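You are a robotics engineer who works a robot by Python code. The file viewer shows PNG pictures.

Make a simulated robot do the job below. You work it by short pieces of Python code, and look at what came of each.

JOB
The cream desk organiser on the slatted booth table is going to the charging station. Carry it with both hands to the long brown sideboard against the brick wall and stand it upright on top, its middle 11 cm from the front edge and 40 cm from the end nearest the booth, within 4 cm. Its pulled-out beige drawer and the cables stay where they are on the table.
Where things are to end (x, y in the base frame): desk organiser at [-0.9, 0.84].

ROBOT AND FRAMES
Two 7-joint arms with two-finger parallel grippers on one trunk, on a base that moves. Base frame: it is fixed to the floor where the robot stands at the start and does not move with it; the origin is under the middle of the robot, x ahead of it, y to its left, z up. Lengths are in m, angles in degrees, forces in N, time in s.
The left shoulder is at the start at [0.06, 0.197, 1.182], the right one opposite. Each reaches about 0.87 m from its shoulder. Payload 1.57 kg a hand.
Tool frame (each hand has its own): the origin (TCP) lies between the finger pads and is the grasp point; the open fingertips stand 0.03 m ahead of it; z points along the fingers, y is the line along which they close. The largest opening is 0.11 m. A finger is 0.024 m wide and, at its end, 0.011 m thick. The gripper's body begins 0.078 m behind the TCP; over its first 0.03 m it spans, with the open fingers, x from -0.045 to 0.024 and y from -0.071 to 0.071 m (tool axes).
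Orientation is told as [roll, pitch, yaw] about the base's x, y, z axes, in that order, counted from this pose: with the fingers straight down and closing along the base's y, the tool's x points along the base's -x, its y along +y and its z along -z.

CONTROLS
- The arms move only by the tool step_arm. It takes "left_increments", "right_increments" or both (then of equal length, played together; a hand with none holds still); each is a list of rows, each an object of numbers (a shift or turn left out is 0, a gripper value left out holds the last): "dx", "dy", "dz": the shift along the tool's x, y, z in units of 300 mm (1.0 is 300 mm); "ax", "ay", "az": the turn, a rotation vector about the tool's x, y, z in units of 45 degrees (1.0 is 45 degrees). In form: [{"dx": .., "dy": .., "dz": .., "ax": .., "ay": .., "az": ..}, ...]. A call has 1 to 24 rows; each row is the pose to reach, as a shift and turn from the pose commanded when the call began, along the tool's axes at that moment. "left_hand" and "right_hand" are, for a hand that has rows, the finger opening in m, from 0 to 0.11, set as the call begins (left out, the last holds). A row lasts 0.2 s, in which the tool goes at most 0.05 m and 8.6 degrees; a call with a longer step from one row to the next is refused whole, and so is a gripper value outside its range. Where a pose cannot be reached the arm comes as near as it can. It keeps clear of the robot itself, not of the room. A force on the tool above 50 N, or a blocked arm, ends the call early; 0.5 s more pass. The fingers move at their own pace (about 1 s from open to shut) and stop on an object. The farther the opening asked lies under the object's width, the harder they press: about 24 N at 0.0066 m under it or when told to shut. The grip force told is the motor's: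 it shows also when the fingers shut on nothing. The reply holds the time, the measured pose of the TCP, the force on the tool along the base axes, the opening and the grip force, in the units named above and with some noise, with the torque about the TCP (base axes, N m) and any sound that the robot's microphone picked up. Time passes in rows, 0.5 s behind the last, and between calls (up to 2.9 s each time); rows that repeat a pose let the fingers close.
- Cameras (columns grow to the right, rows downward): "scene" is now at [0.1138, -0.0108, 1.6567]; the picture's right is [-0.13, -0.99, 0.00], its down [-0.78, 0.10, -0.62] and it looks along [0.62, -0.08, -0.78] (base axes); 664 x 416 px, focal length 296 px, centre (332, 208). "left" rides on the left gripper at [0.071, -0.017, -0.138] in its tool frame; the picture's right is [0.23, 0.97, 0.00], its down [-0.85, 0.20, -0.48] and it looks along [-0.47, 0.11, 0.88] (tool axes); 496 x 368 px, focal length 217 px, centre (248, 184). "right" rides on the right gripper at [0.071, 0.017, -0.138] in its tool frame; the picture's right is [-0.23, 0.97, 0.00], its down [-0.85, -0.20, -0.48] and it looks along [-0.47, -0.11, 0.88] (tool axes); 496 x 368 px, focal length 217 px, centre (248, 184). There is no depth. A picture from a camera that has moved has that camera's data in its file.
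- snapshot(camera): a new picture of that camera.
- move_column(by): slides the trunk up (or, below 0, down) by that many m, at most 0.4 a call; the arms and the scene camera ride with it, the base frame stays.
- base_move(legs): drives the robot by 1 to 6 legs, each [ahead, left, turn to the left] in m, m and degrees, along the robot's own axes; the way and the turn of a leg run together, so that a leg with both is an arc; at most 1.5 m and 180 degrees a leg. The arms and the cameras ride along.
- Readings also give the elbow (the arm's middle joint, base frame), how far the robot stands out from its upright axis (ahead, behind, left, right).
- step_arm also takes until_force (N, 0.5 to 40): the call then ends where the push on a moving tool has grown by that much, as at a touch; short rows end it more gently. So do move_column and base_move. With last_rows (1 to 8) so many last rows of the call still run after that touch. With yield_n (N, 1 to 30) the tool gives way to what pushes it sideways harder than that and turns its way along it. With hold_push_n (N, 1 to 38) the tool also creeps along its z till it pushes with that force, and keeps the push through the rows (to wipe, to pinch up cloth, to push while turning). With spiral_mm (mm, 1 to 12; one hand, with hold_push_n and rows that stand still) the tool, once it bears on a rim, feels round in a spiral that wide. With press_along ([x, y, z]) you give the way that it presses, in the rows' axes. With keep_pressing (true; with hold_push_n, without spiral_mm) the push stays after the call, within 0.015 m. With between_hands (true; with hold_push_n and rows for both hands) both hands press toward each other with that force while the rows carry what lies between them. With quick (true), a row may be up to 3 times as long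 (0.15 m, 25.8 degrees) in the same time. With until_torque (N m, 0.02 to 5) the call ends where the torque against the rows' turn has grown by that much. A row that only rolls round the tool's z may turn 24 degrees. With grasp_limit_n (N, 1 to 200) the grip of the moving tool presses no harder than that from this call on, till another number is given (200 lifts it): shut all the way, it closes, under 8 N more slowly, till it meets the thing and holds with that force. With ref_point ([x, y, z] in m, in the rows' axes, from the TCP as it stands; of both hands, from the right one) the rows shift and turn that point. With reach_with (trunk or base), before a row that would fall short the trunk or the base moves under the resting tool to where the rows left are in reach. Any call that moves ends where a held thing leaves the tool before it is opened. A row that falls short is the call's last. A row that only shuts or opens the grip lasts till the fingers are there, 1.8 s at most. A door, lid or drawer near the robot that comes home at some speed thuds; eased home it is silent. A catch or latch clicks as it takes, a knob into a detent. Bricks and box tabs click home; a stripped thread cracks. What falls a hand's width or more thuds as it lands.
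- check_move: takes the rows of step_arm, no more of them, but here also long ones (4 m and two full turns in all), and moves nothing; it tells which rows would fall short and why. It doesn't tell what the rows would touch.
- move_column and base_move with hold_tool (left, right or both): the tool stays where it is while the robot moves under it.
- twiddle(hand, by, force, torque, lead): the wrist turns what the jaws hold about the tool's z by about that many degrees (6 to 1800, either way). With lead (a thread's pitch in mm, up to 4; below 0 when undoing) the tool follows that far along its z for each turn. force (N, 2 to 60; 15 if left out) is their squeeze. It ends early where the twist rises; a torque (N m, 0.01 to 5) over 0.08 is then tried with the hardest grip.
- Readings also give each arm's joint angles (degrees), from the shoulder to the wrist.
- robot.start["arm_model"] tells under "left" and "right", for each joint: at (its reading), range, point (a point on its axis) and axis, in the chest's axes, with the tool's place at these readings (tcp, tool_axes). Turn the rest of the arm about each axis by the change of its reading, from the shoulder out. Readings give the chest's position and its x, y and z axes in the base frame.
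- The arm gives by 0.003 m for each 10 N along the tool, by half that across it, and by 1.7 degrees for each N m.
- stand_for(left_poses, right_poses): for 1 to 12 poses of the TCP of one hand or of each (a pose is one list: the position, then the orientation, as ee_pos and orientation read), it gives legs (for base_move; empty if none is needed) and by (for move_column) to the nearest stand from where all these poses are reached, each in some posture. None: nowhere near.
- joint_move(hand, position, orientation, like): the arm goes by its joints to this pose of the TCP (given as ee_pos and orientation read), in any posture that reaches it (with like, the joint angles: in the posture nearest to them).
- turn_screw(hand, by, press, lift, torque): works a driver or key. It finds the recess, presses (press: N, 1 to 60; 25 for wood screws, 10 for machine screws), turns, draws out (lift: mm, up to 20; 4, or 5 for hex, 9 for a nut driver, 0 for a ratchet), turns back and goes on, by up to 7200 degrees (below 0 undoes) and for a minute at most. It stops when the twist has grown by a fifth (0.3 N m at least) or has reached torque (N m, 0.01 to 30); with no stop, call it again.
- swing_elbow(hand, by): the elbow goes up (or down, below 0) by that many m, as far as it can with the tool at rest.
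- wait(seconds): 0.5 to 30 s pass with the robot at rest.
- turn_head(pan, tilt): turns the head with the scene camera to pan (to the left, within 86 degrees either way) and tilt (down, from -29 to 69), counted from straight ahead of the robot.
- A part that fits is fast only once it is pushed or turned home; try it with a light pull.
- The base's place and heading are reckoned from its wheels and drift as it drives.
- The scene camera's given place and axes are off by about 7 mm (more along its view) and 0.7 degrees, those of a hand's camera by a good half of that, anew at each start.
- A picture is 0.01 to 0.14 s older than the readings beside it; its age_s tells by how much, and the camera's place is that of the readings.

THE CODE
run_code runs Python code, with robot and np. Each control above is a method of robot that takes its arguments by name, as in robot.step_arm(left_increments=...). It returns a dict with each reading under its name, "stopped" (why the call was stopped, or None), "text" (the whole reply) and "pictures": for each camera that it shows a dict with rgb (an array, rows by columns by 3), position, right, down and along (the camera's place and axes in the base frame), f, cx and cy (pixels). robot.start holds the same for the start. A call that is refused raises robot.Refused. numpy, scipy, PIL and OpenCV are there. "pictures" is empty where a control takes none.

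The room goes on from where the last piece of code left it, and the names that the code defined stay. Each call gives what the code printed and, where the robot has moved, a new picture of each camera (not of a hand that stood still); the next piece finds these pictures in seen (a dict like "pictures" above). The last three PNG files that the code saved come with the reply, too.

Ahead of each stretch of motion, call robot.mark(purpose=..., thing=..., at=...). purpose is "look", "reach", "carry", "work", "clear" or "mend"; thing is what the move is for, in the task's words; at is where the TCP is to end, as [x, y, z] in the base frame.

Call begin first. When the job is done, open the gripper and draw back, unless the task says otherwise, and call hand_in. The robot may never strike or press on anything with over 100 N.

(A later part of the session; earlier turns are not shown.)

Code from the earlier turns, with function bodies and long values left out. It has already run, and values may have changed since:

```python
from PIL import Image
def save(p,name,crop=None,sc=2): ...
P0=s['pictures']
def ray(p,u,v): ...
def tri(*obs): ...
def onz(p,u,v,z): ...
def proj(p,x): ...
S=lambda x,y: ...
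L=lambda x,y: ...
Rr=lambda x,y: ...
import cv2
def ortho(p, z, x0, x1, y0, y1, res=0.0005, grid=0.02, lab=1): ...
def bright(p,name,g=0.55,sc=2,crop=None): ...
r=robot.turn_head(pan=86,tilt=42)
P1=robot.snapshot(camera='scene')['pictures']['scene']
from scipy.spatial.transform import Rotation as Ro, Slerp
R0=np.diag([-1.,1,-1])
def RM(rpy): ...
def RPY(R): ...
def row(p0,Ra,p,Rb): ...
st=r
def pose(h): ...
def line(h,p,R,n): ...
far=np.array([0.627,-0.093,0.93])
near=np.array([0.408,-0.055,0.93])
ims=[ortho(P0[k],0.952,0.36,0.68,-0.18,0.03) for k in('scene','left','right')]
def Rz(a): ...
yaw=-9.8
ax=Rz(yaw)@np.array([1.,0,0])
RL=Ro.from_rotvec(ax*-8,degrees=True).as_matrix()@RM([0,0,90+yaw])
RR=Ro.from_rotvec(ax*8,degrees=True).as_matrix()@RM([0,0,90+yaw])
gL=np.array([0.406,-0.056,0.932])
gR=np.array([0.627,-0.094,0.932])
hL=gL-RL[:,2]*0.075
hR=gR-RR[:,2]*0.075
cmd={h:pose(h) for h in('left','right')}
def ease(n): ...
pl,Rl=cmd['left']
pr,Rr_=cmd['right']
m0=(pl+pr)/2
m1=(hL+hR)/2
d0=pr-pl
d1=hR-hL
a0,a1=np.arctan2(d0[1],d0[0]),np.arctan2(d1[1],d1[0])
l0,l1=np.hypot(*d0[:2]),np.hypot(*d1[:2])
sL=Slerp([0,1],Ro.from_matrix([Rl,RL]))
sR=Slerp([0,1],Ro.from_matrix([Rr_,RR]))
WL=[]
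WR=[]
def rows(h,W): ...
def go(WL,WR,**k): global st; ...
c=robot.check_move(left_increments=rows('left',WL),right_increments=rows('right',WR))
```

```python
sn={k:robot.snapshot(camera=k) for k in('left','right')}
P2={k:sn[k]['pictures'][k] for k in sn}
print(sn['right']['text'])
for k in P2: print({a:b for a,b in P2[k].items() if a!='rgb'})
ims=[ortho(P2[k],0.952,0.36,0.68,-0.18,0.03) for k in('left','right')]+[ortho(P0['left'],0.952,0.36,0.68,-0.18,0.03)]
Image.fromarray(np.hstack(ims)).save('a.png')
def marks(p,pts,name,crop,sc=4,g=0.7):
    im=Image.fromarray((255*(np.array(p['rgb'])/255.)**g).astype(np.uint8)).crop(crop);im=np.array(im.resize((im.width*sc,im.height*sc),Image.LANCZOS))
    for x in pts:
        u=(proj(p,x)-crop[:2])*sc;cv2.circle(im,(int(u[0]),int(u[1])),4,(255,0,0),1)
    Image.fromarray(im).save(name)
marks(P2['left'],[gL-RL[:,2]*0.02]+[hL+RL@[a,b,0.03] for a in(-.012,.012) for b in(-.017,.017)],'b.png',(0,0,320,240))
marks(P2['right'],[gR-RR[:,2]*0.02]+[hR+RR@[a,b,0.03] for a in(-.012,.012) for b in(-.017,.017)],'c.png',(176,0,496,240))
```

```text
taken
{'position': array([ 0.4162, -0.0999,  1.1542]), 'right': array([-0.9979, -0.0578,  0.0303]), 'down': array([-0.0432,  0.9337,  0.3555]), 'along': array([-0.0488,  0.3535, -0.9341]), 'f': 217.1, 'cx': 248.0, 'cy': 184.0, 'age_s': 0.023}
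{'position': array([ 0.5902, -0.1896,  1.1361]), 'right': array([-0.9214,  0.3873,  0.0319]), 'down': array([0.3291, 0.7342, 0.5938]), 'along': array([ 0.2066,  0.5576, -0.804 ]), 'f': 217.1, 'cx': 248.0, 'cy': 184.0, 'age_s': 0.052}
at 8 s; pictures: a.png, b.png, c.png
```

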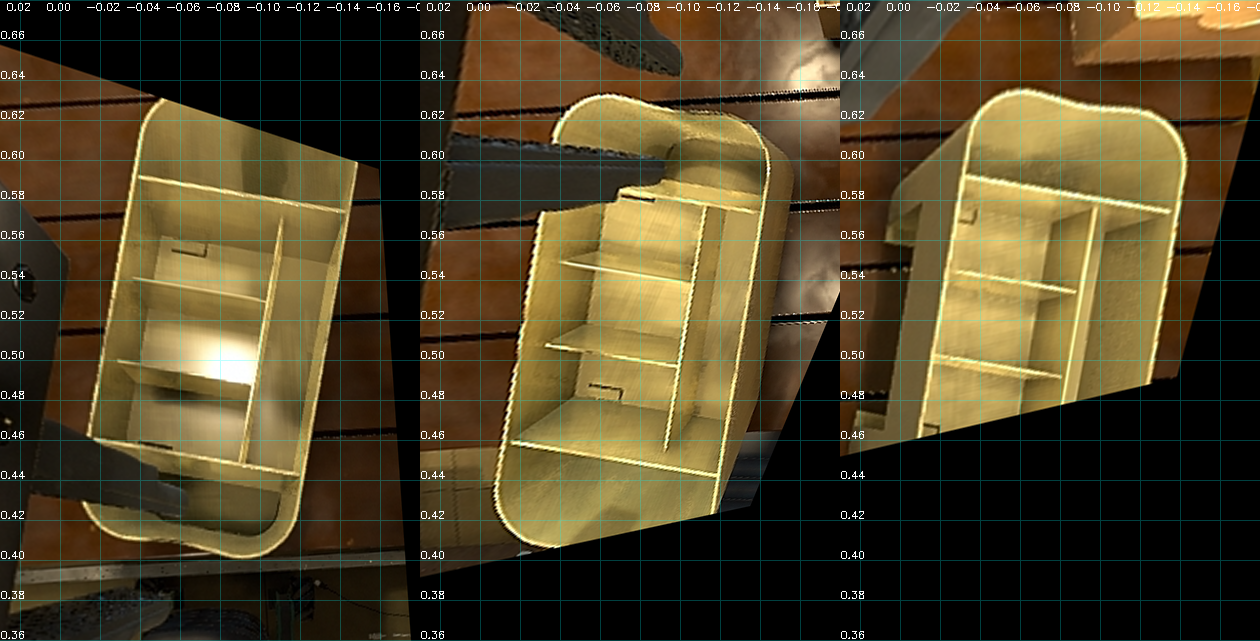

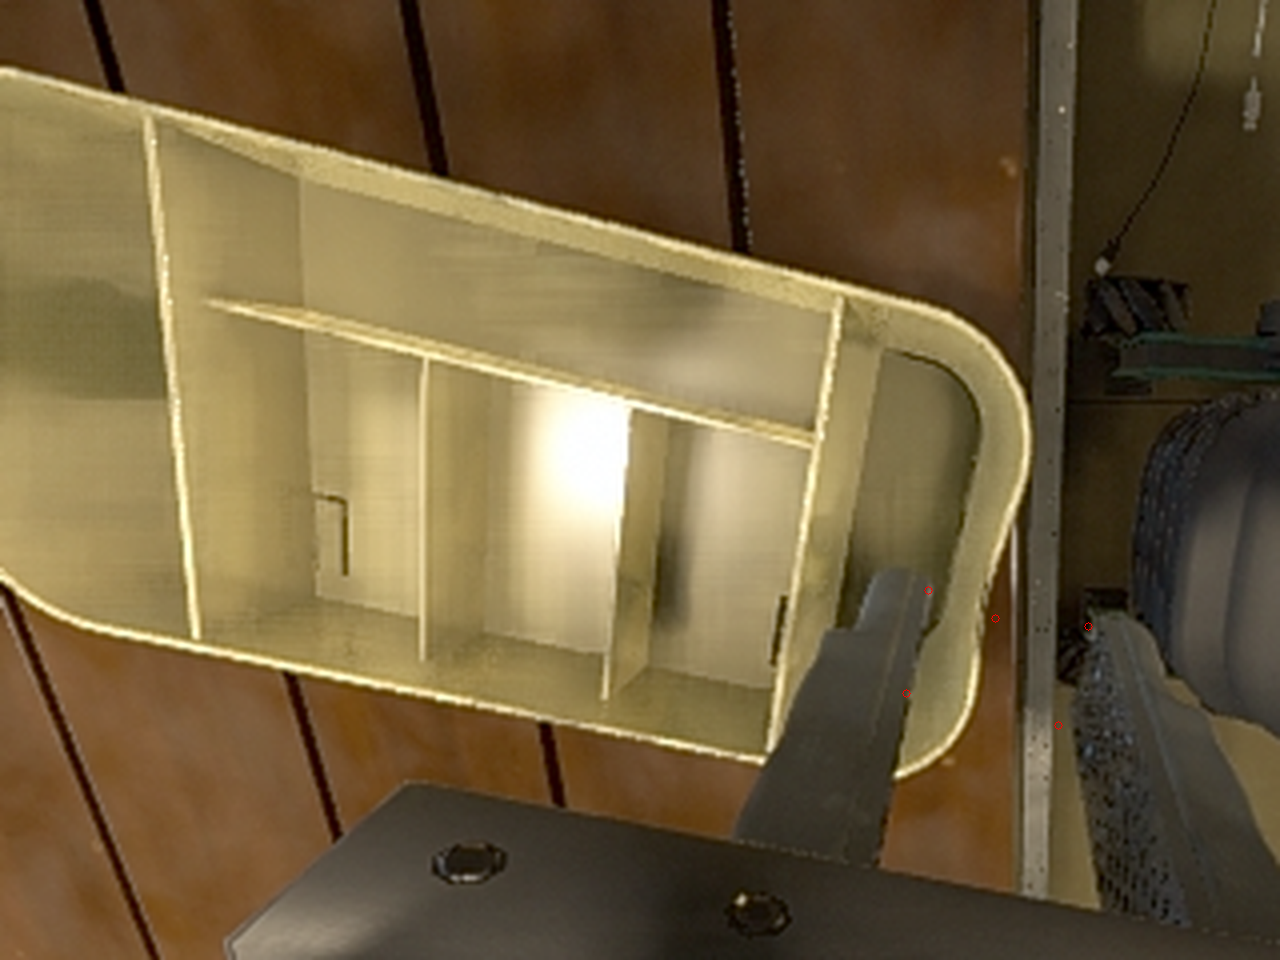

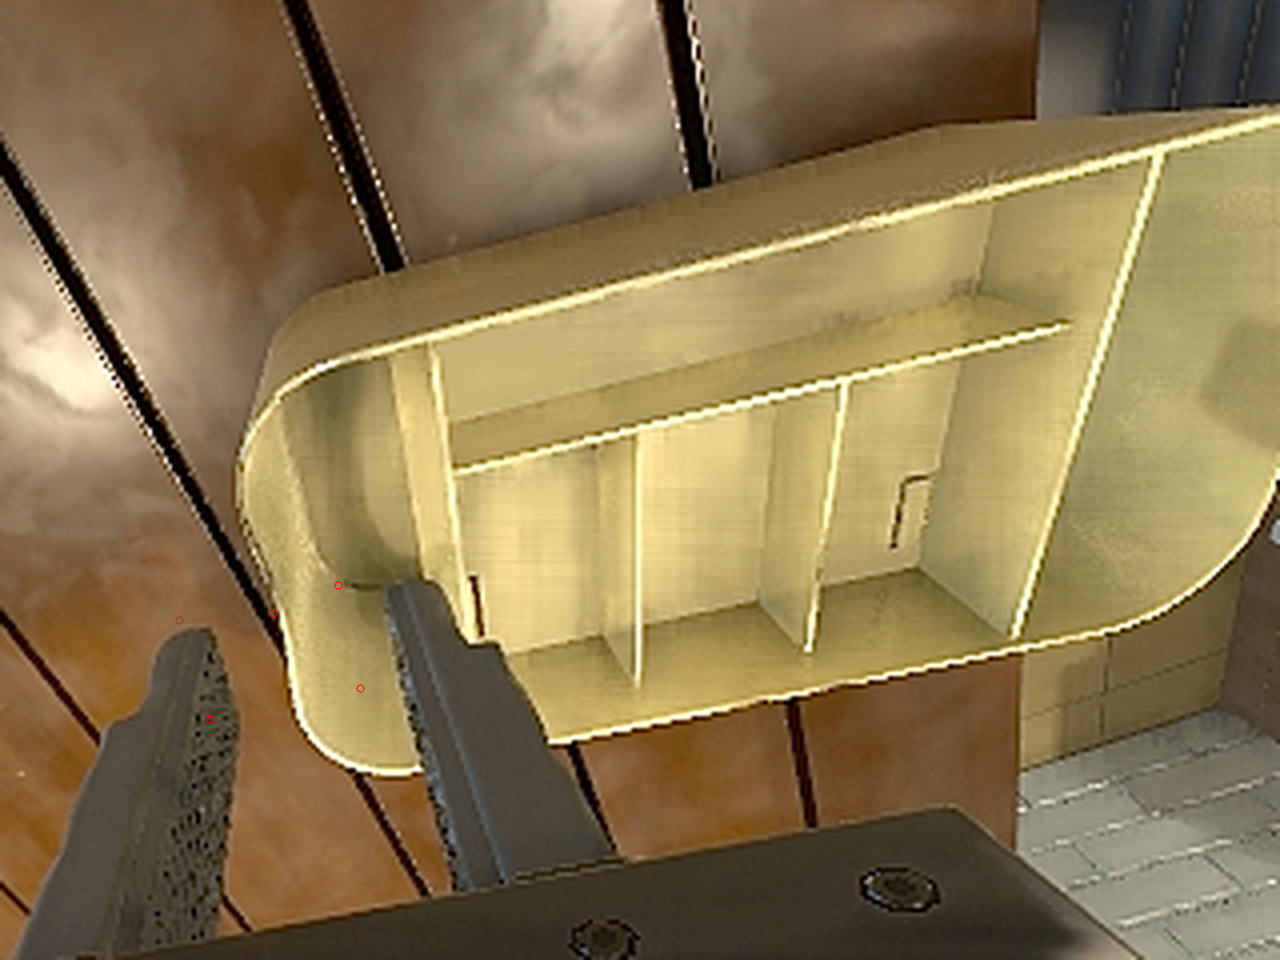

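```python
print('tcp from cam',P2['right']['position']-RR@[0.071,0.017,-0.138],P2['left']['position']-RL@[0.071,-0.017,-0.138])
l=lambda x,y:(P2['left'],x/4,y/4); r_=lambda x,y:(P2['right'],176+x/4,y/4)
print('far div right',tri(l(148,115),r_(432,342)),tri(l(148,115),L(88,331)))
print('far div left',tri(l(197,638),L(437,465)))
print('near div right',tri(l(840,297),r_(1160,150)))
print('near div left',tri(l(770,757),r_(1015,637)))
print('floor of near comp',[onz(*l(x,y),0.845) for x,y in((880,348),(935,360),(975,400),(975,470),(955,560),(940,620))])
print('rim near',[onz(*l(x,y),0.952) for x,y in((950,315),(1010,370),(1028,440),(1015,520),(990,590),(978,650),(965,720))])
print('floor of far comp',[onz(*r_(x,y),0.845) for x,y in((285,430),(305,500),(325,565),(360,585))])
print('rim far',[onz(*r_(x,y),0.952) for x,y in((275,400),(240,480),(258,560),(280,615),(295,700),(340,762))])
def graspR(d):
    ay=Rz(yaw)@np.array([0,1.,0])
    return Ro.from_rotvec(ay*-d,degrees=True).as_matrix()@RL,Ro.from_rotvec(ay*d,degrees=True).as_matrix()@RR
for d in(0,2,3,5):
    A,B=graspR(d)
    print(d,A[:,2].round(3),B[:,2].round(3),robot.check_move(left_increments=rows('left',[([0.412,-0.059,0.932],A)]),right_increments=rows('right',[([0.628,-0.094,0.932],B)]))['text'])
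```

```text
tcp from cam [ 0.62218822 -0.10428485  1.0093243 ] [ 0.40814631 -0.046649    1.00766172]
far div right (array([ 0.5734, -0.1414,  0.954 ]), [0.0011, 0.0011]) (array([ 0.577, -0.143,  0.946]), [0.0018, 0.0018])
far div left (array([ 0.5954, -0.0367,  0.9455]), [0.0017, 0.0017])
near div right (array([ 0.4429, -0.1192,  0.9526]), [0.0002, 0.0002])
near div left (array([ 0.4601, -0.0164,  0.9534]), [0.0006, 0.0006])
floor of near comp [array([ 0.4442, -0.1157,  0.845 ]), array([ 0.4262, -0.1132,  0.845 ]), array([ 0.4126, -0.1018,  0.845 ]), array([ 0.4114, -0.0796,  0.845 ]), array([ 0.417 , -0.0487,  0.845 ]), array([ 0.4215, -0.0269,  0.845 ])]
rim near [array([ 0.4199, -0.1175,  0.952 ]), array([ 0.4066, -0.1076,  0.952 ]), array([ 0.4017, -0.0936,  0.952 ]), array([ 0.4034, -0.0762,  0.952 ]), array([ 0.4082, -0.0599,  0.952 ]), array([ 0.4103, -0.0453,  0.952 ]), array([ 0.4126, -0.0273,  0.952 ])]
floor of far comp [array([ 0.6172, -0.1041,  0.845 ]), array([ 0.6201, -0.0793,  0.845 ]), array([ 0.6227, -0.0536,  0.845 ]), array([ 0.6137, -0.0409,  0.845 ])]
rim far [array([ 0.6068, -0.1419,  0.952 ]), array([ 0.6203, -0.1296,  0.952 ]), array([ 0.6244, -0.1109,  0.952 ]), array([ 0.6253, -0.0958,  0.952 ]), array([ 0.6314, -0.0717,  0.952 ]), array([ 0.6281, -0.0481,  0.952 ])]
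0 [-0.024 -0.137 -0.99 ] [ 0.024  0.137 -0.99 ] every row is in reach
2 [ 0.01  -0.143 -0.99 ] [-0.01   0.143 -0.99 ] every row is in reach
3 [ 0.027 -0.146 -0.989] [-0.027  0.146 -0.989] every row is in reach
5 [ 0.061 -0.152 -0.986] [-0.061  0.152 -0.986] every row is in reach
at 8 s; pictures: scene
```

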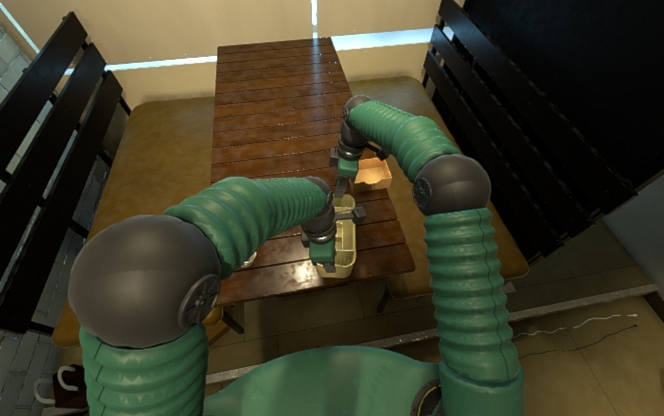

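```python
def path(h,p,R,n,hold=0):
    p0,Ra=cmd[h];sl=Slerp([0,1],Ro.from_matrix([Ra,R]))
    W=[(p0+(np.array(p)-p0)*t,sl(t).as_matrix()) for t in np.clip(ease(n),0,1)]
    return W+[W[-1]]*hold
cmd['left']=(np.array([0.4078,-0.0468,1.006]),RL);cmd['right']=(np.array([0.6225,-0.1042,1.0095]),RR)
GL,GR=graspR(3)
gL=np.array([0.4115,-0.0605,0.931]);gR=np.array([0.6275,-0.0965,0.931])
robot.mark(purpose="reach",thing="cream desk organiser",at=[float(x) for x in gR])
go(path('left',gL,GL,7),path('right',gR,GR,7))
print(RPY(GL),RPY(GR))
def snap(*ks): return {k:robot.snapshot(camera=k)['pictures'][k] for k in ks}
P3=snap('left','right')
marks(P3['left'],[],'b.png',(100,40,340,240));marks(P3['right'],[],'c.png',(156,40,396,240))
```

```text
None
t: 10.0
left_ee_pos: [0.4124, -0.0608, 0.931]
left_orientation: [-3.1, 7.9, 79.8]
left_wrist_force: [1.4, 0.4, 0.7]
left_torque: [-0.01, 0.01, 0.02]
left_grip_width: 0.0337
left_grip_force: 0.1
left_joint angles: [-28.6, 35.7, 5.3, 111.5, 6.5, 27.1, 107.2]
left_elbow: [0.244, 0.0963, 1.4116]
right_ee_pos: [0.6279, -0.0979, 0.9312]
right_orientation: [2.9, -8.0, 79.8]
right_wrist_force: [-0.5, -0.6, 0.6]
right_torque: [-0.02, 0.02, 0.0]
right_grip_width: 0.0342
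right_grip_force: 0.1
right_joint angles: [0.0, 62.2, 13.2, 58.7, -3.7, 60.3, -71.8]
right_elbow: [0.3523, -0.1886, 1.2953]
left joints allow a turn about the tool's z of: [340.0, 0.0]
right joints allow a turn about the tool's z of: [260.0, -110.0]
trunk travel left (down, up): [-0.677, 0.313]
robot x, y, heading: [0.0053, -0.0007, -0.0]
stands out: [0.691, 0.289, 0.287, 0.265]
chest position: [0.004, -0.0014, 1.1812]
chest axes: [[1.0, 0.0, -0.003], [0.0, 1.0, 0.0009], [0.003, -0.0009, 1.0]]
head pan, tilt: [-8.0, 55.9]
[-3.02942807  7.98896462 79.77857772] [ 3.02942807 -7.98896462 79.77857772]
at 10 s; pictures: scene, right, left, b.png, c.png
```

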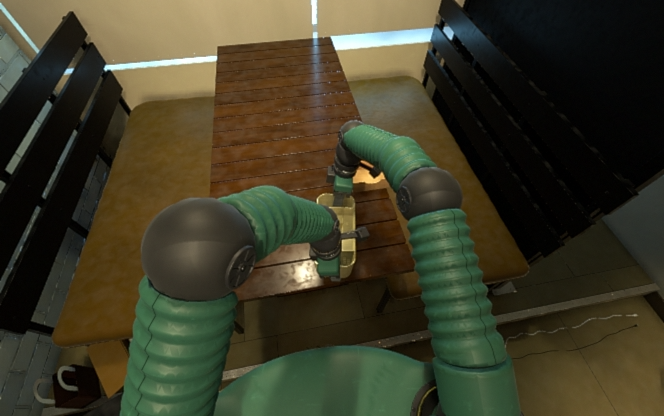

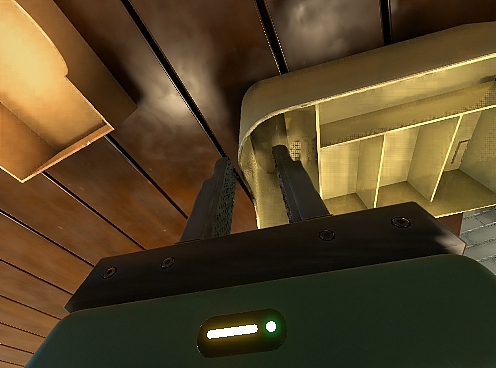

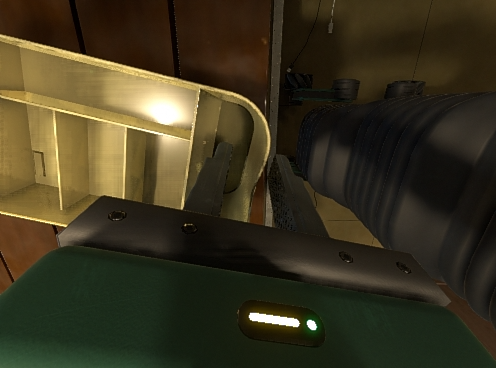

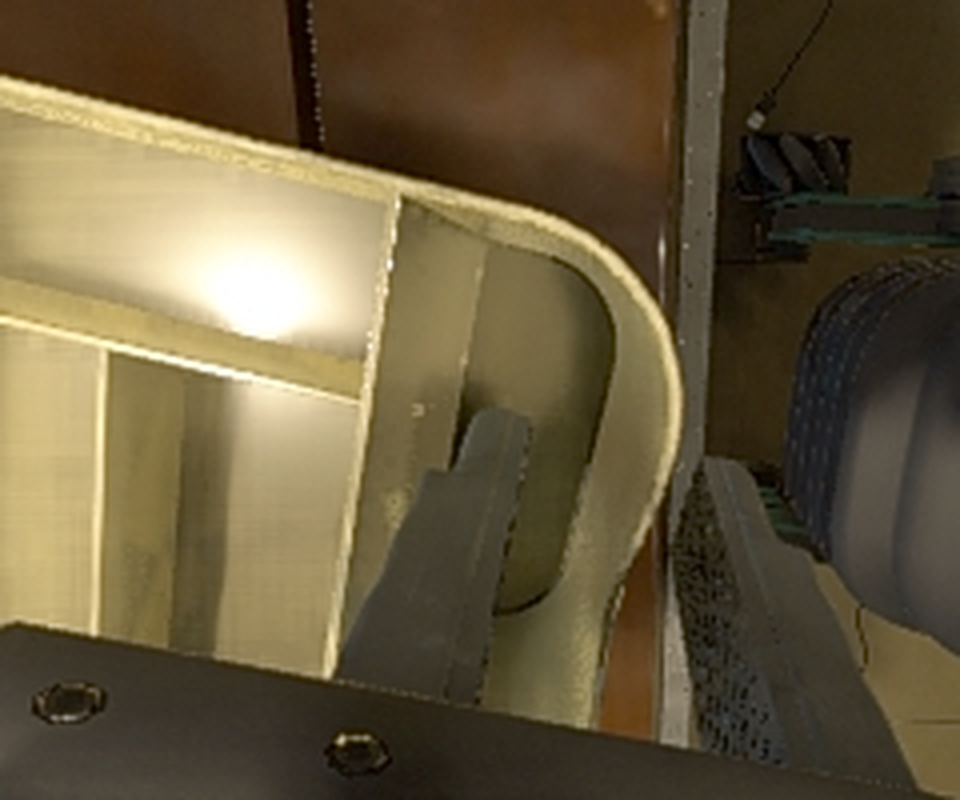

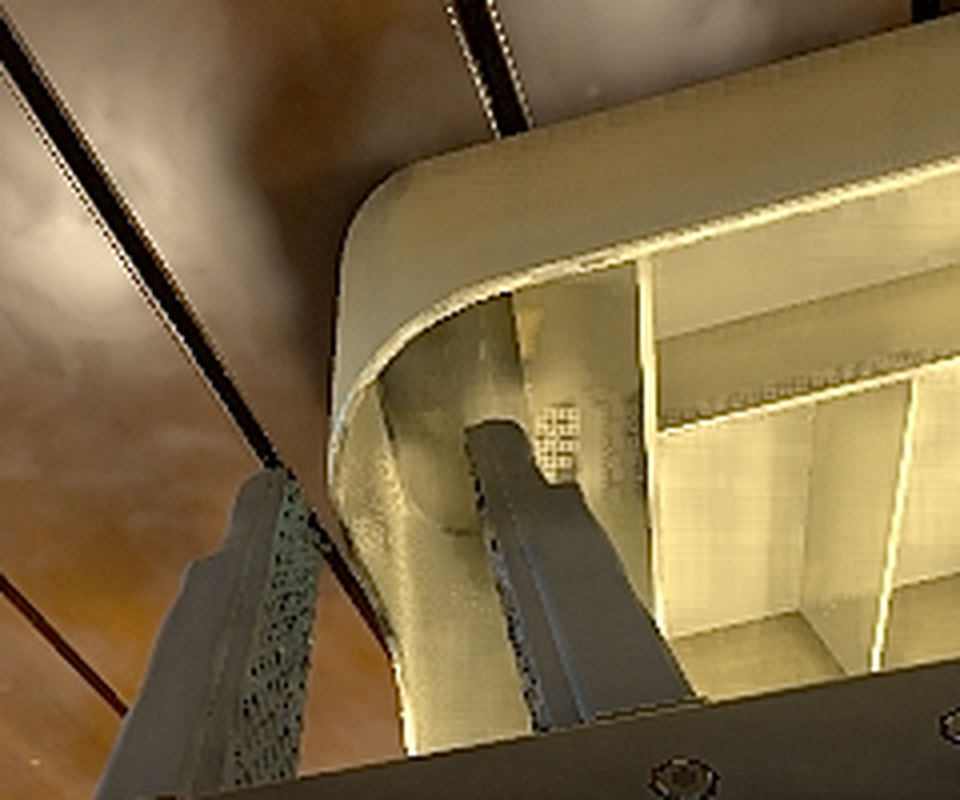

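```python
robot.mark(purpose="reach",thing="cream desk organiser",at=[float(x) for x in gR])
go([cmd['left']]*2,[cmd['right']]*2,left_hand=0.0,right_hand=0.0)
```

```text
None
t: 11.0
left_ee_pos: [0.41, -0.0604, 0.9304]
left_orientation: [-3.0, 7.9, 79.7]
left_wrist_force: [-2.1, 1.3, 0.1]
left_mean force: [-0.98, 0.84, 0.29]
left_torque: [-0.01, 0.06, -0.11]
left_grip_width: 0.0033
left_grip_force: 24.4
left_joint angles: [-28.6, 35.6, 5.4, 111.7, 6.5, 27.1, 107.1]
left_elbow: [0.243, 0.0936, 1.413]
right_ee_pos: [0.6294, -0.0991, 0.9302]
right_orientation: [3.0, -8.0, 80.6]
right_wrist_force: [1.9, -2.2, 0.5]
right_mean force: [0.97, -1.0, 0.01]
right_torque: [0.02, 0.01, 0.45]
right_grip_width: 0.0039
right_grip_force: 24.4
right_joint angles: [0.0, 62.6, 13.4, 57.9, -3.8, 60.9, -72.6]
right_elbow: [0.3524, -0.1878, 1.2951]
left joints allow a turn about the tool's z of: [340.0, 0.0]
right joints allow a turn about the tool's z of: [260.0, -110.0]
trunk travel left (down, up): [-0.677, 0.313]
robot x, y, heading: [0.0053, -0.0007, -0.0]
stands out: [0.692, 0.289, 0.287, 0.265]
chest position: [0.004, -0.0012, 1.1812]
chest axes: [[1.0, 0.0, -0.0029], [0.0, 1.0, 0.0007], [0.0029, -0.0007, 1.0]]
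head pan, tilt: [-8.0, 55.9]
at 11 s; pictures: scene, right, left
```

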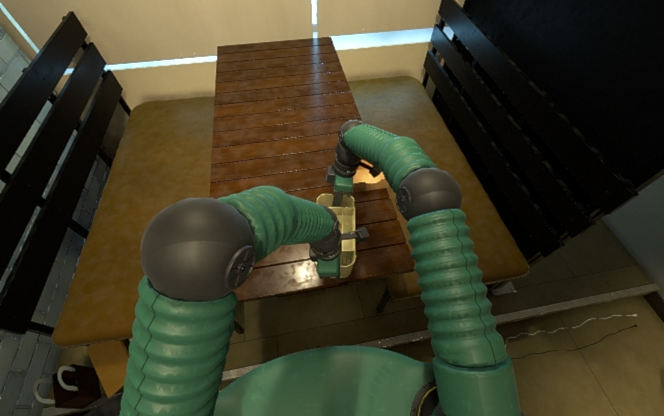

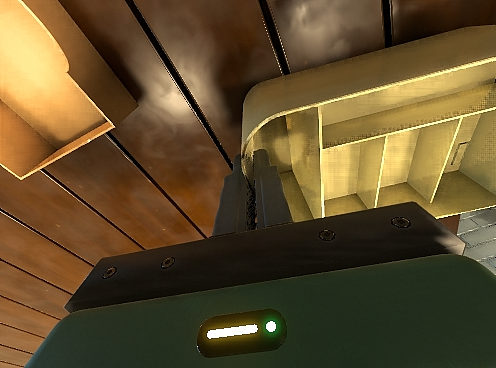

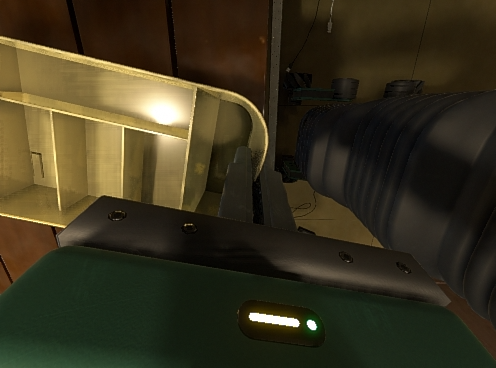

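```python
def rigid(shifts,angs):
    c=(cmd['left'][0]+cmd['right'][0])/2
    return [[(c+np.array(s)+Rz(a)@(cmd[h][0]-c),Rz(a)@cmd[h][1]) for s,a in zip(shifts,angs)] for h in('left','right')]
sm=lambda t:(lambda u:3*u*u-2*u**3)(np.clip(t,0,1))
c0=(cmd['left'][0]+cmd['right'][0])/2
k=np.arange(1,23)
up=0.10*sm(k/9);w=sm((k-4)/18)
D=np.array([0.52,0.0])-c0[:2]
WL,WR=rigid([[D[0]*b,D[1]*b,a] for a,b in zip(up,w)],-80.2*w)
c=robot.check_move(left_increments=rows('left',WL),right_increments=rows('right',WR));print(c['text'])
if 'every row is in reach' in c:
    robot.mark(purpose="carry",thing="cream desk organiser",at=[float(x) for x in WR[-1][0]])
    go(WL,WR)
    for h in cmd: print(cmd[h][0],RPY(cmd[h][1]))
```

```text
every row is in reach
None
t: 15.8
left_ee_pos: [0.5196, 0.1119, 1.0316]
left_orientation: [-2.7, 8.0, -0.6]
left_wrist_force: [1.6, 2.1, -0.6]
left_torque: [-0.04, 0.15, -0.09]
left_grip_width: 0.0033
left_grip_force: 24.2
left_joint angles: [3.4, 38.0, 17.6, 85.4, -7.1, 65.4, 14.3]
left_elbow: [0.2763, 0.1999, 1.4057]
right_ee_pos: [0.5207, -0.1099, 1.0308]
right_orientation: [3.1, -8.4, 0.2]
right_wrist_force: [-2.7, -2.8, -0.4]
right_torque: [0.1, -0.2, 0.51]
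right_grip_width: 0.0039
right_grip_force: 23.7
right_joint angles: [-13.9, 26.1, -4.9, 104.1, 5.8, 41.1, 5.1]
right_elbow: [0.2232, -0.1617, 1.4451]
left joints allow a turn about the tool's z of: [220.0, -180.0]
right joints allow a turn about the tool's z of: [90.0, -230.0]
trunk travel left (down, up): [-0.677, 0.313]
robot x, y, heading: [0.0053, -0.0007, -0.0]
stands out: [0.602, 0.289, 0.268, 0.278]
chest position: [0.0032, -0.0001, 1.1789]
chest axes: [[1.0, 0.0, -0.0028], [0.0, 1.0, -0.0001], [0.0028, 0.0001, 1.0]]
head pan, tilt: [-8.0, 55.9]
[0.51935472 0.10948782 1.031     ] [-3.02942807  7.98896462 -0.42142228]
[ 0.52064528 -0.10948782  1.031     ] [ 3.02942807 -7.98896462 -0.42142228]
at 16 s; pictures: scene, right, left
```

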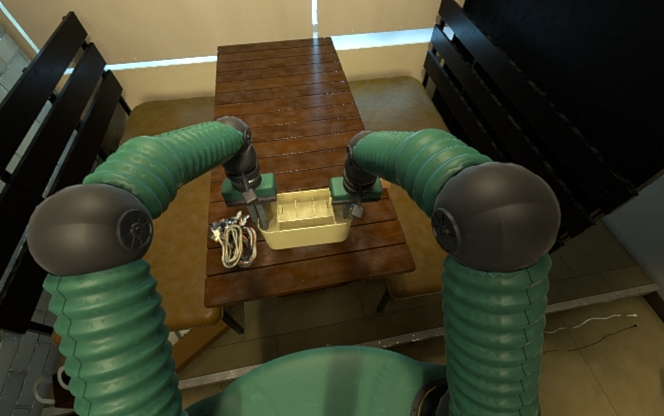

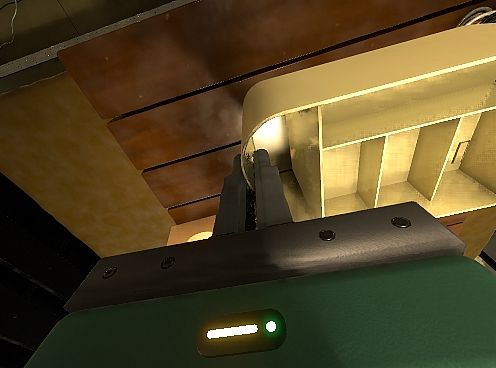

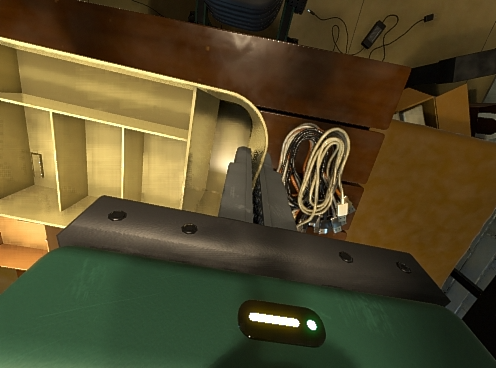

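```python
P4=dict(seen)
def br(p,g=0.5):
    q=dict(p);q['rgb']=(255*(np.array(p['rgb'])/255.)**g).astype(np.uint8);return q
ims=[ortho(br(p),0,-1.6,0.5,-1.0,1.2,0.005,0.2) for p in(P1,P4['left'],P4['right'],P2['left'],P2['right'],P0['right'])]
Image.fromarray(np.vstack([np.hstack(ims[:3]),np.hstack(ims[3:])])).save('a.png')
```

```text
at 16 s; pictures: a.png
```

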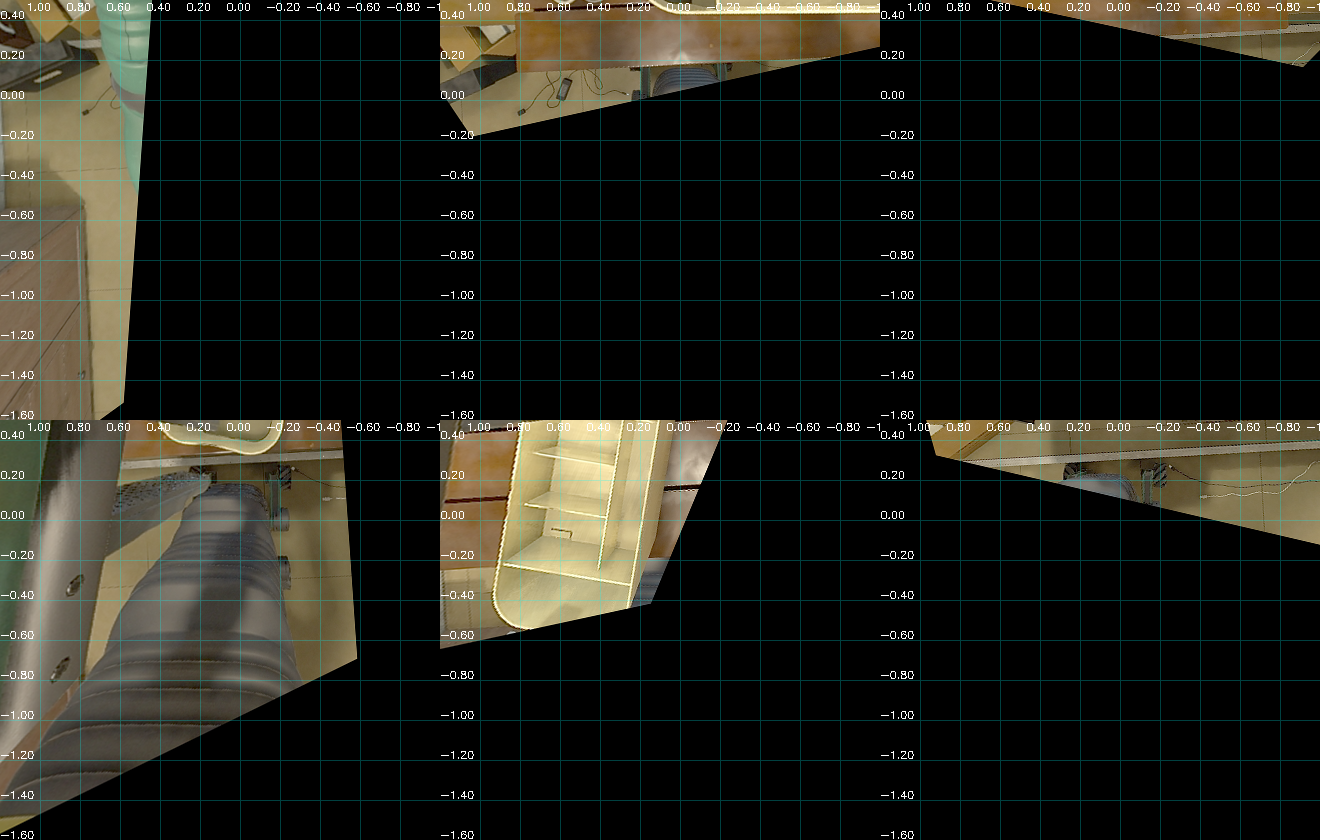

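```python
robot.mark(purpose="look",thing="floor on the way to the sideboard",at=[float(x) for x in cmd['right'][0]])
st=robot.turn_head(pan=86,tilt=69)
P5=snap('scene')['scene']
Image.fromarray(ortho(br(P5),0,-1.8,0.5,-0.8,1.2,0.0025,0.2)).save('a.png')
```

```text
at 18 s; pictures: scene, a.png
```

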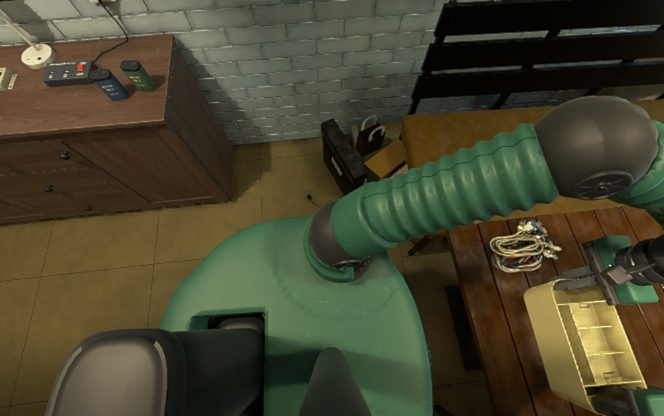

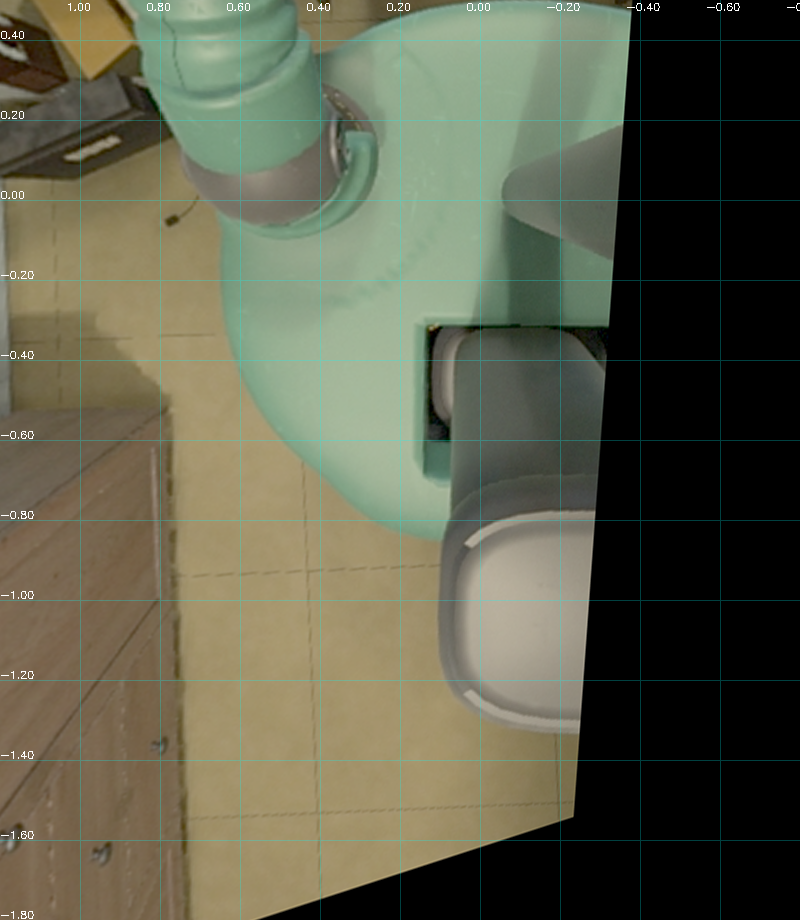

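```python
def arc(p,q):
    th=q[2]-p[2];d=Rz(-(p[2]+th/2))@np.array([q[0]-p[0],q[1]-p[1],0.]);h=np.radians(th/2)
    k=h/np.sin(h) if abs(h)>1e-6 else 1
    return [float(d[0]*k),float(d[1]*k),float(th)]
robot.mark(purpose="carry",thing="cream desk organiser",at=[-0.79,0.844,1.03])
legs=[[-0.2,0,0],arc([-0.195,0,0],[-0.5,0.03,35])];print(legs)
st=robot.base_move(legs=legs);print(st['stopped'],st['text'])
```

```text
[[-0.2, 0, 0], [-0.2862931161250414, 0.12221820404139516, 35.0]]
None t: 21.8
left_ee_pos: [-0.1384, 0.4227, 1.0308]
left_orientation: [-2.9, 7.9, 34.5]
left_wrist_force: [-1.0, 2.2, -1.4]
left_torque: [-0.05, 0.17, -0.02]
left_grip_width: 0.0033
left_grip_force: 23.9
left_joint angles: [3.4, 38.0, 17.5, 85.4, -7.2, 65.4, 14.5]
left_elbow: [-0.3831, 0.3581, 1.4075]
right_ee_pos: [-0.0093, 0.2415, 1.0301]
right_orientation: [3.3, -8.3, 35.3]
right_wrist_force: [0.4, -3.2, 0.6]
right_torque: [0.16, -0.04, 0.42]
right_grip_width: 0.004
right_grip_force: 24.0
right_joint angles: [-13.6, 26.4, -4.7, 103.8, 6.0, 41.2, 4.7]
right_elbow: [-0.224, 0.0323, 1.4418]
trunk travel left (down, up): [-0.677, 0.313]
robot x, y, heading: [-0.4992, 0.0301, 35.2]
stands out: [0.603, 0.313, 0.307, 0.297]
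chest position: [-0.4987, 0.0355, 1.1807]
chest axes: [[0.8195, 0.573, -0.0031], [-0.573, 0.8195, -0.0002], [0.0025, 0.0019, 1.0]]
head pan, tilt: [85.8, 68.8]
at 22 s; pictures: scene, right, left
```

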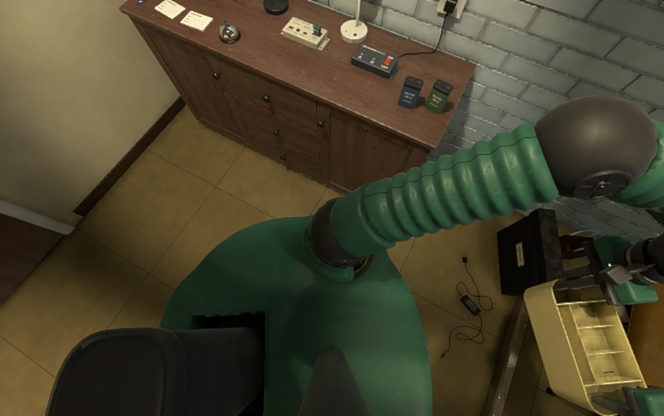

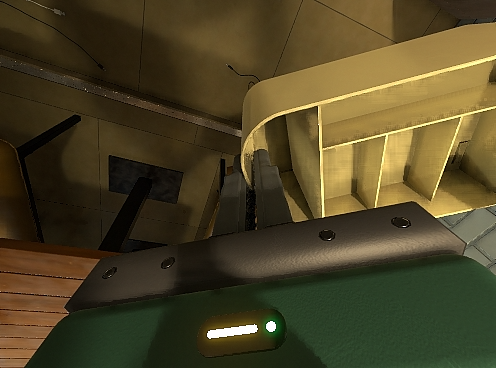

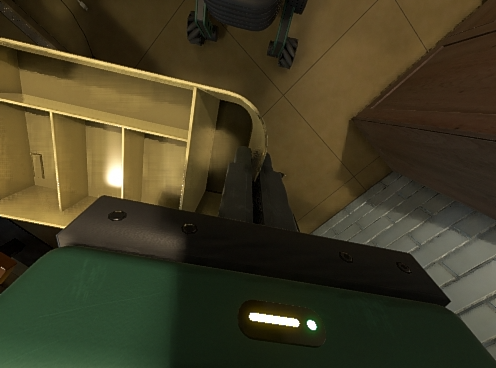

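```python
P6=dict(seen)
robot.mark(purpose="carry",thing="cream desk organiser",at=[-0.79,0.844,1.03])
st=robot.base_move(legs=[arc(st['robot x, y, heading'],[-0.874,0.11,92])]);print(st['stopped'])
st=robot.turn_head(pan=0,tilt=50);print(st['text'])
P7=snap('scene','left','right')
bright(P7['scene'],'a.png',0.7,3,(140,60,540,330))
Image.fromarray(np.hstack([ortho(br(p,0.7),0.80,-1.3,-0.4,0.6,1.25,0.001,0.05) for p in(P6['scene'],P7['scene'])])).save('b.png')
```

```text
None
t: 26.9
left_ee_pos: [-0.994, 0.6311, 1.0304]
left_orientation: [-2.6, 8.0, 90.7]
left_wrist_force: [-3.4, 0.9, -2.2]
left_torque: [-0.11, 0.03, -0.06]
left_grip_width: 0.0033
left_grip_force: 24.6
left_joint angles: [3.3, 37.9, 17.5, 85.4, -7.2, 65.4, 14.5]
left_elbow: [-1.079, 0.3848, 1.4071]
right_ee_pos: [-0.7722, 0.6375, 1.0309]
right_orientation: [3.4, -8.3, 91.5]
right_wrist_force: [3.1, -1.8, 0.6]
right_torque: [0.11, 0.16, 0.45]
right_grip_width: 0.0039
right_grip_force: 23.9
right_joint angles: [-13.6, 26.3, -4.7, 103.8, 6.1, 41.3, 4.7]
right_elbow: [-0.7163, 0.3423, 1.4471]
trunk travel left (down, up): [-0.677, 0.313]
robot x, y, heading: [-0.8703, 0.1083, 91.2]
stands out: [0.602, 0.318, 0.293, 0.305]
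chest position: [-0.8716, 0.1199, 1.181]
chest axes: [[-0.0204, 0.9998, -0.0028], [-0.9998, -0.0204, -0.0001], [-0.0002, 0.0028, 1.0]]
head pan, tilt: [0.1, 49.9]
at 27 s; pictures: scene, right, left, a.png, b.png
```

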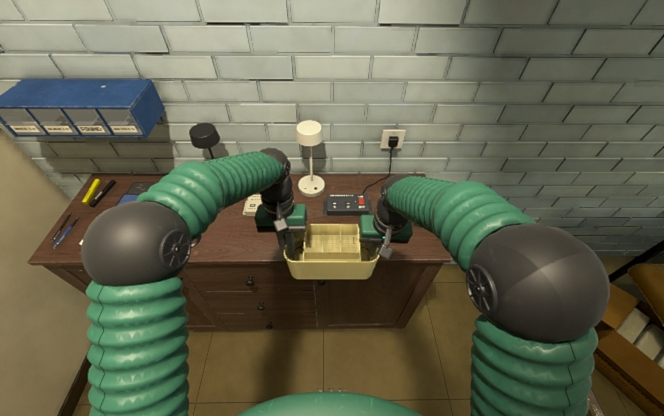

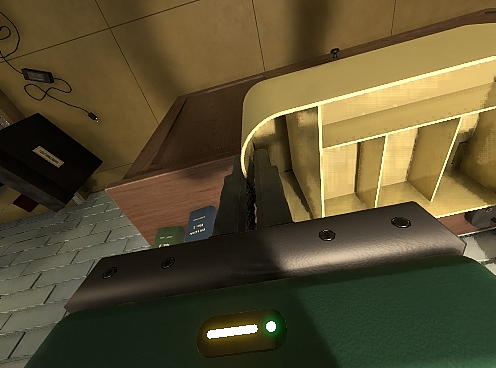

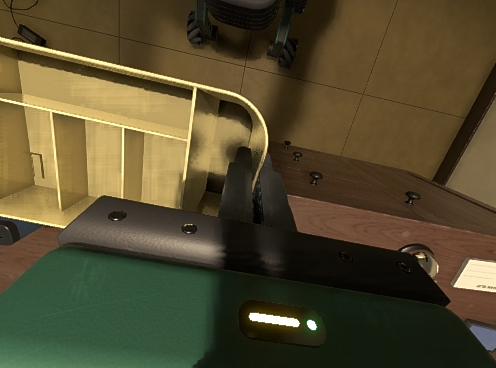

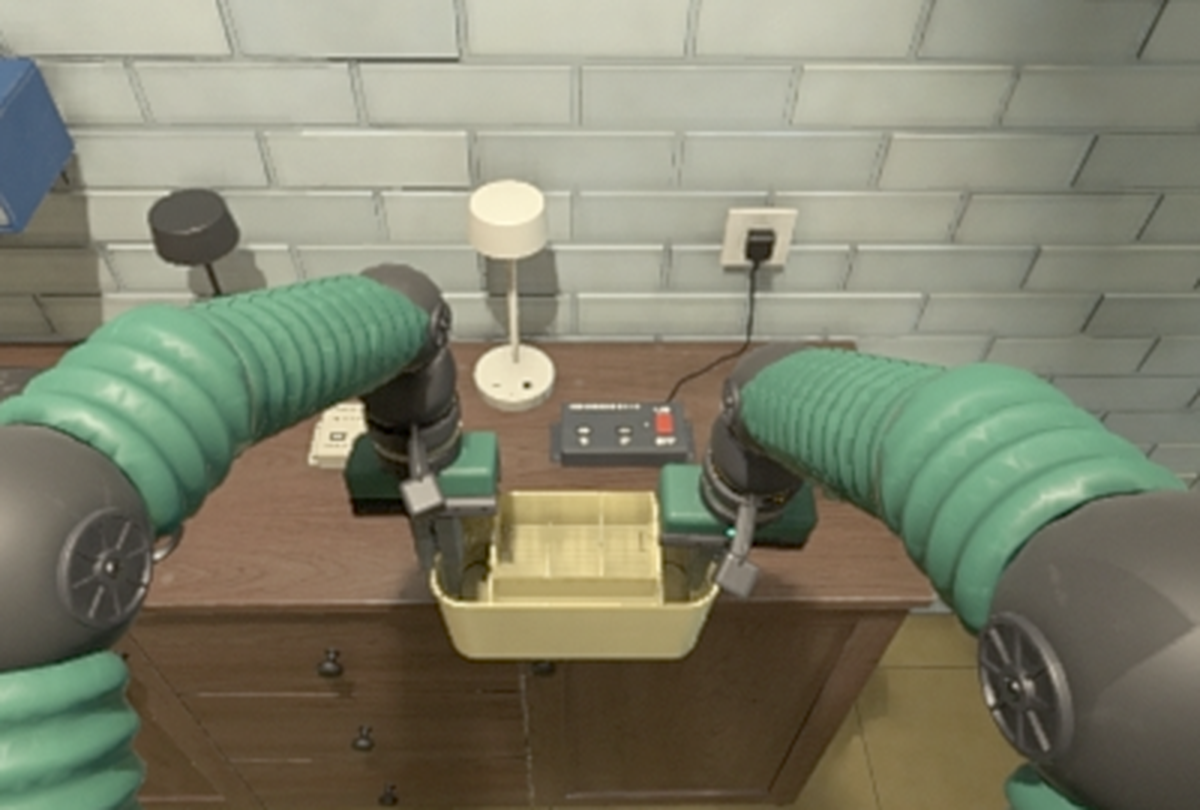

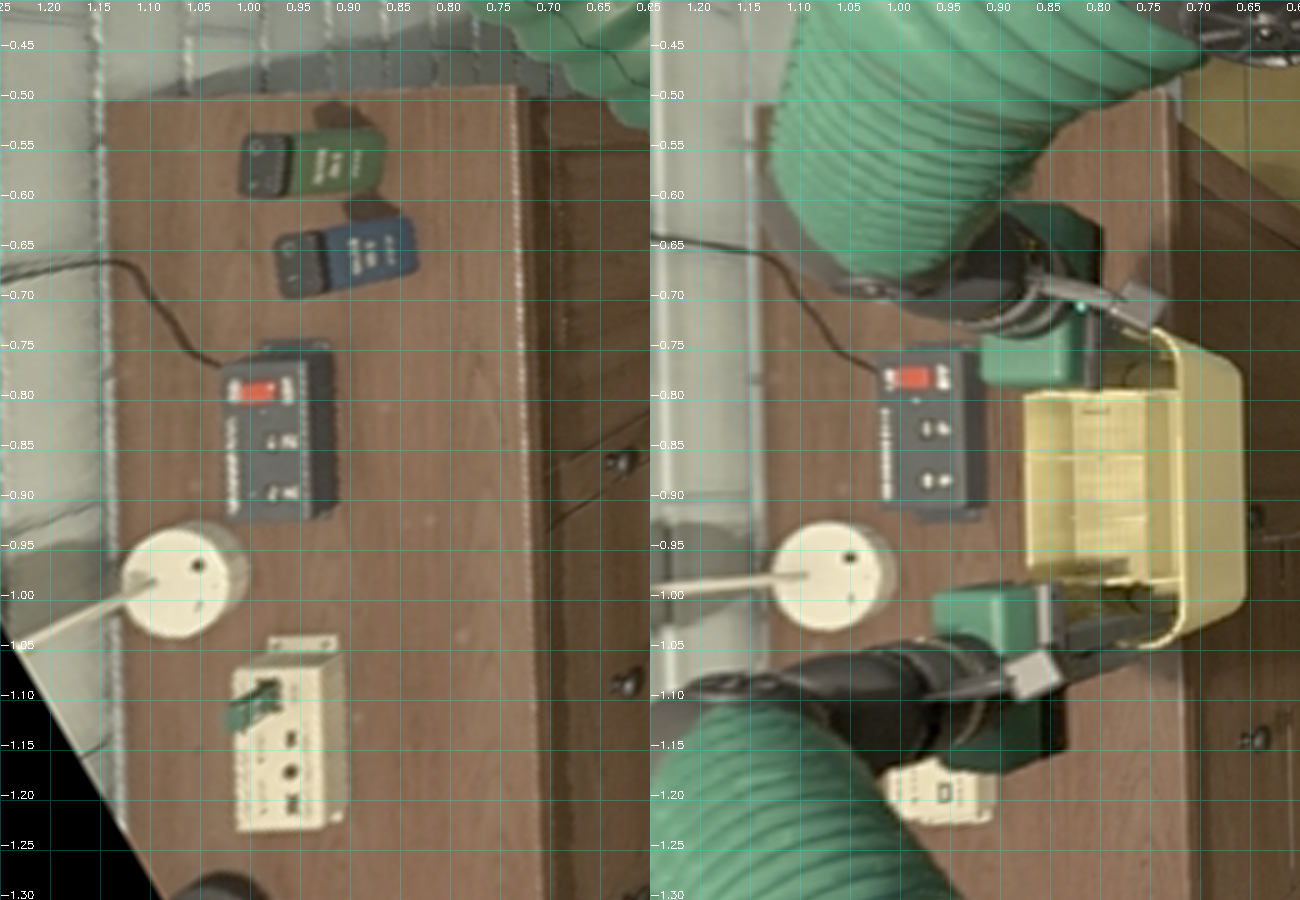

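```python
for k in P7: print({a:b for a,b in P7[k].items() if a!='rgb'})
bright(P7['right'],'a.png',0.6,5,(70,130,250,270))
bright(P7['left'],'b.png',0.6,4,(270,130,496,290))
sc=lambda x,y:(P7['scene'],140+x/3,60+y/3)
print('corner',tri(sc(935,597),(P7['right'],105,190)))
print('lamp top',tri(sc(507,200),(P1,65/2,323/2)))
print('lamp button',tri(sc(528,385),(P1,347/5,170+244/5)))
for z in(0.78,0.79,0.8,0.81):
    print(z,onz(*sc(935,597),z),onz(P7['right'],105,190,z),'| edge',onz(*sc(160,603),z),onz(P7['left'],292,196,z),onz(P7['left'],490,228,z))
```

```text
{'position': array([-0.8745,  0.2318,  1.6582]), 'right': array([9.998e-01, 2.160e-02, 1.000e-04]), 'down': array([ 0.0166, -0.7667, -0.6417]), 'along': array([-0.0137,  0.6416, -0.7669]), 'f': 295.8, 'cx': 332.0, 'cy': 208.0, 'age_s': 0.025}
{'position': array([-0.983 ,  0.5806,  1.1803]), 'right': array([-0.97  , -0.2429, -0.014 ]), 'down': array([-0.2327,  0.9092,  0.3455]), 'along': array([-0.0712,  0.3383, -0.9383]), 'f': 217.1, 'cx': 248.0, 'cy': 184.0, 'age_s': 0.045}
{'position': array([-0.7796,  0.5481,  1.1584]), 'right': array([-0.9776,  0.1908,  0.0885]), 'down': array([0.2061, 0.7846, 0.5848]), 'along': array([ 0.0422,  0.59  , -0.8063]), 'f': 217.1, 'cx': 248.0, 'cy': 184.0, 'age_s': 0.041}
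corner (array([-0.4846,  0.7501,  0.793 ]), [0.0064, 0.0064])
lamp top (array([-0.9673,  1.0582,  1.088 ]), [0.0028, 0.0028])
lamp button (array([-0.9514,  1.0102,  0.8477]), [0.0034, 0.0034])
0.78 [-0.4806  0.7504  0.78  ] [-0.471   0.7649  0.78  ] | edge [-1.3519  0.7238  0.78  ] [-1.1048  0.7279  0.78  ] [-1.5263  0.6946  0.78  ]
0.79 [-0.485   0.7445  0.79  ] [-0.4792  0.7591  0.79  ] | edge [-1.3465  0.7182  0.79  ] [-1.1018  0.7242  0.79  ] [-1.5127  0.6918  0.79  ]
0.8 [-0.4895  0.7386  0.8   ] [-0.4874  0.7534  0.8   ] | edge [-1.341   0.7126  0.8   ] [-1.0988  0.7206  0.8   ] [-1.4991  0.6889  0.8   ]
0.81 [-0.494   0.7326  0.81  ] [-0.4955  0.7477  0.81  ] | edge [-1.3356  0.707   0.81  ] [-1.0957  0.7169  0.81  ] [-1.4856  0.6861  0.81  ]
at 27 s; pictures: a.png, b.png
```

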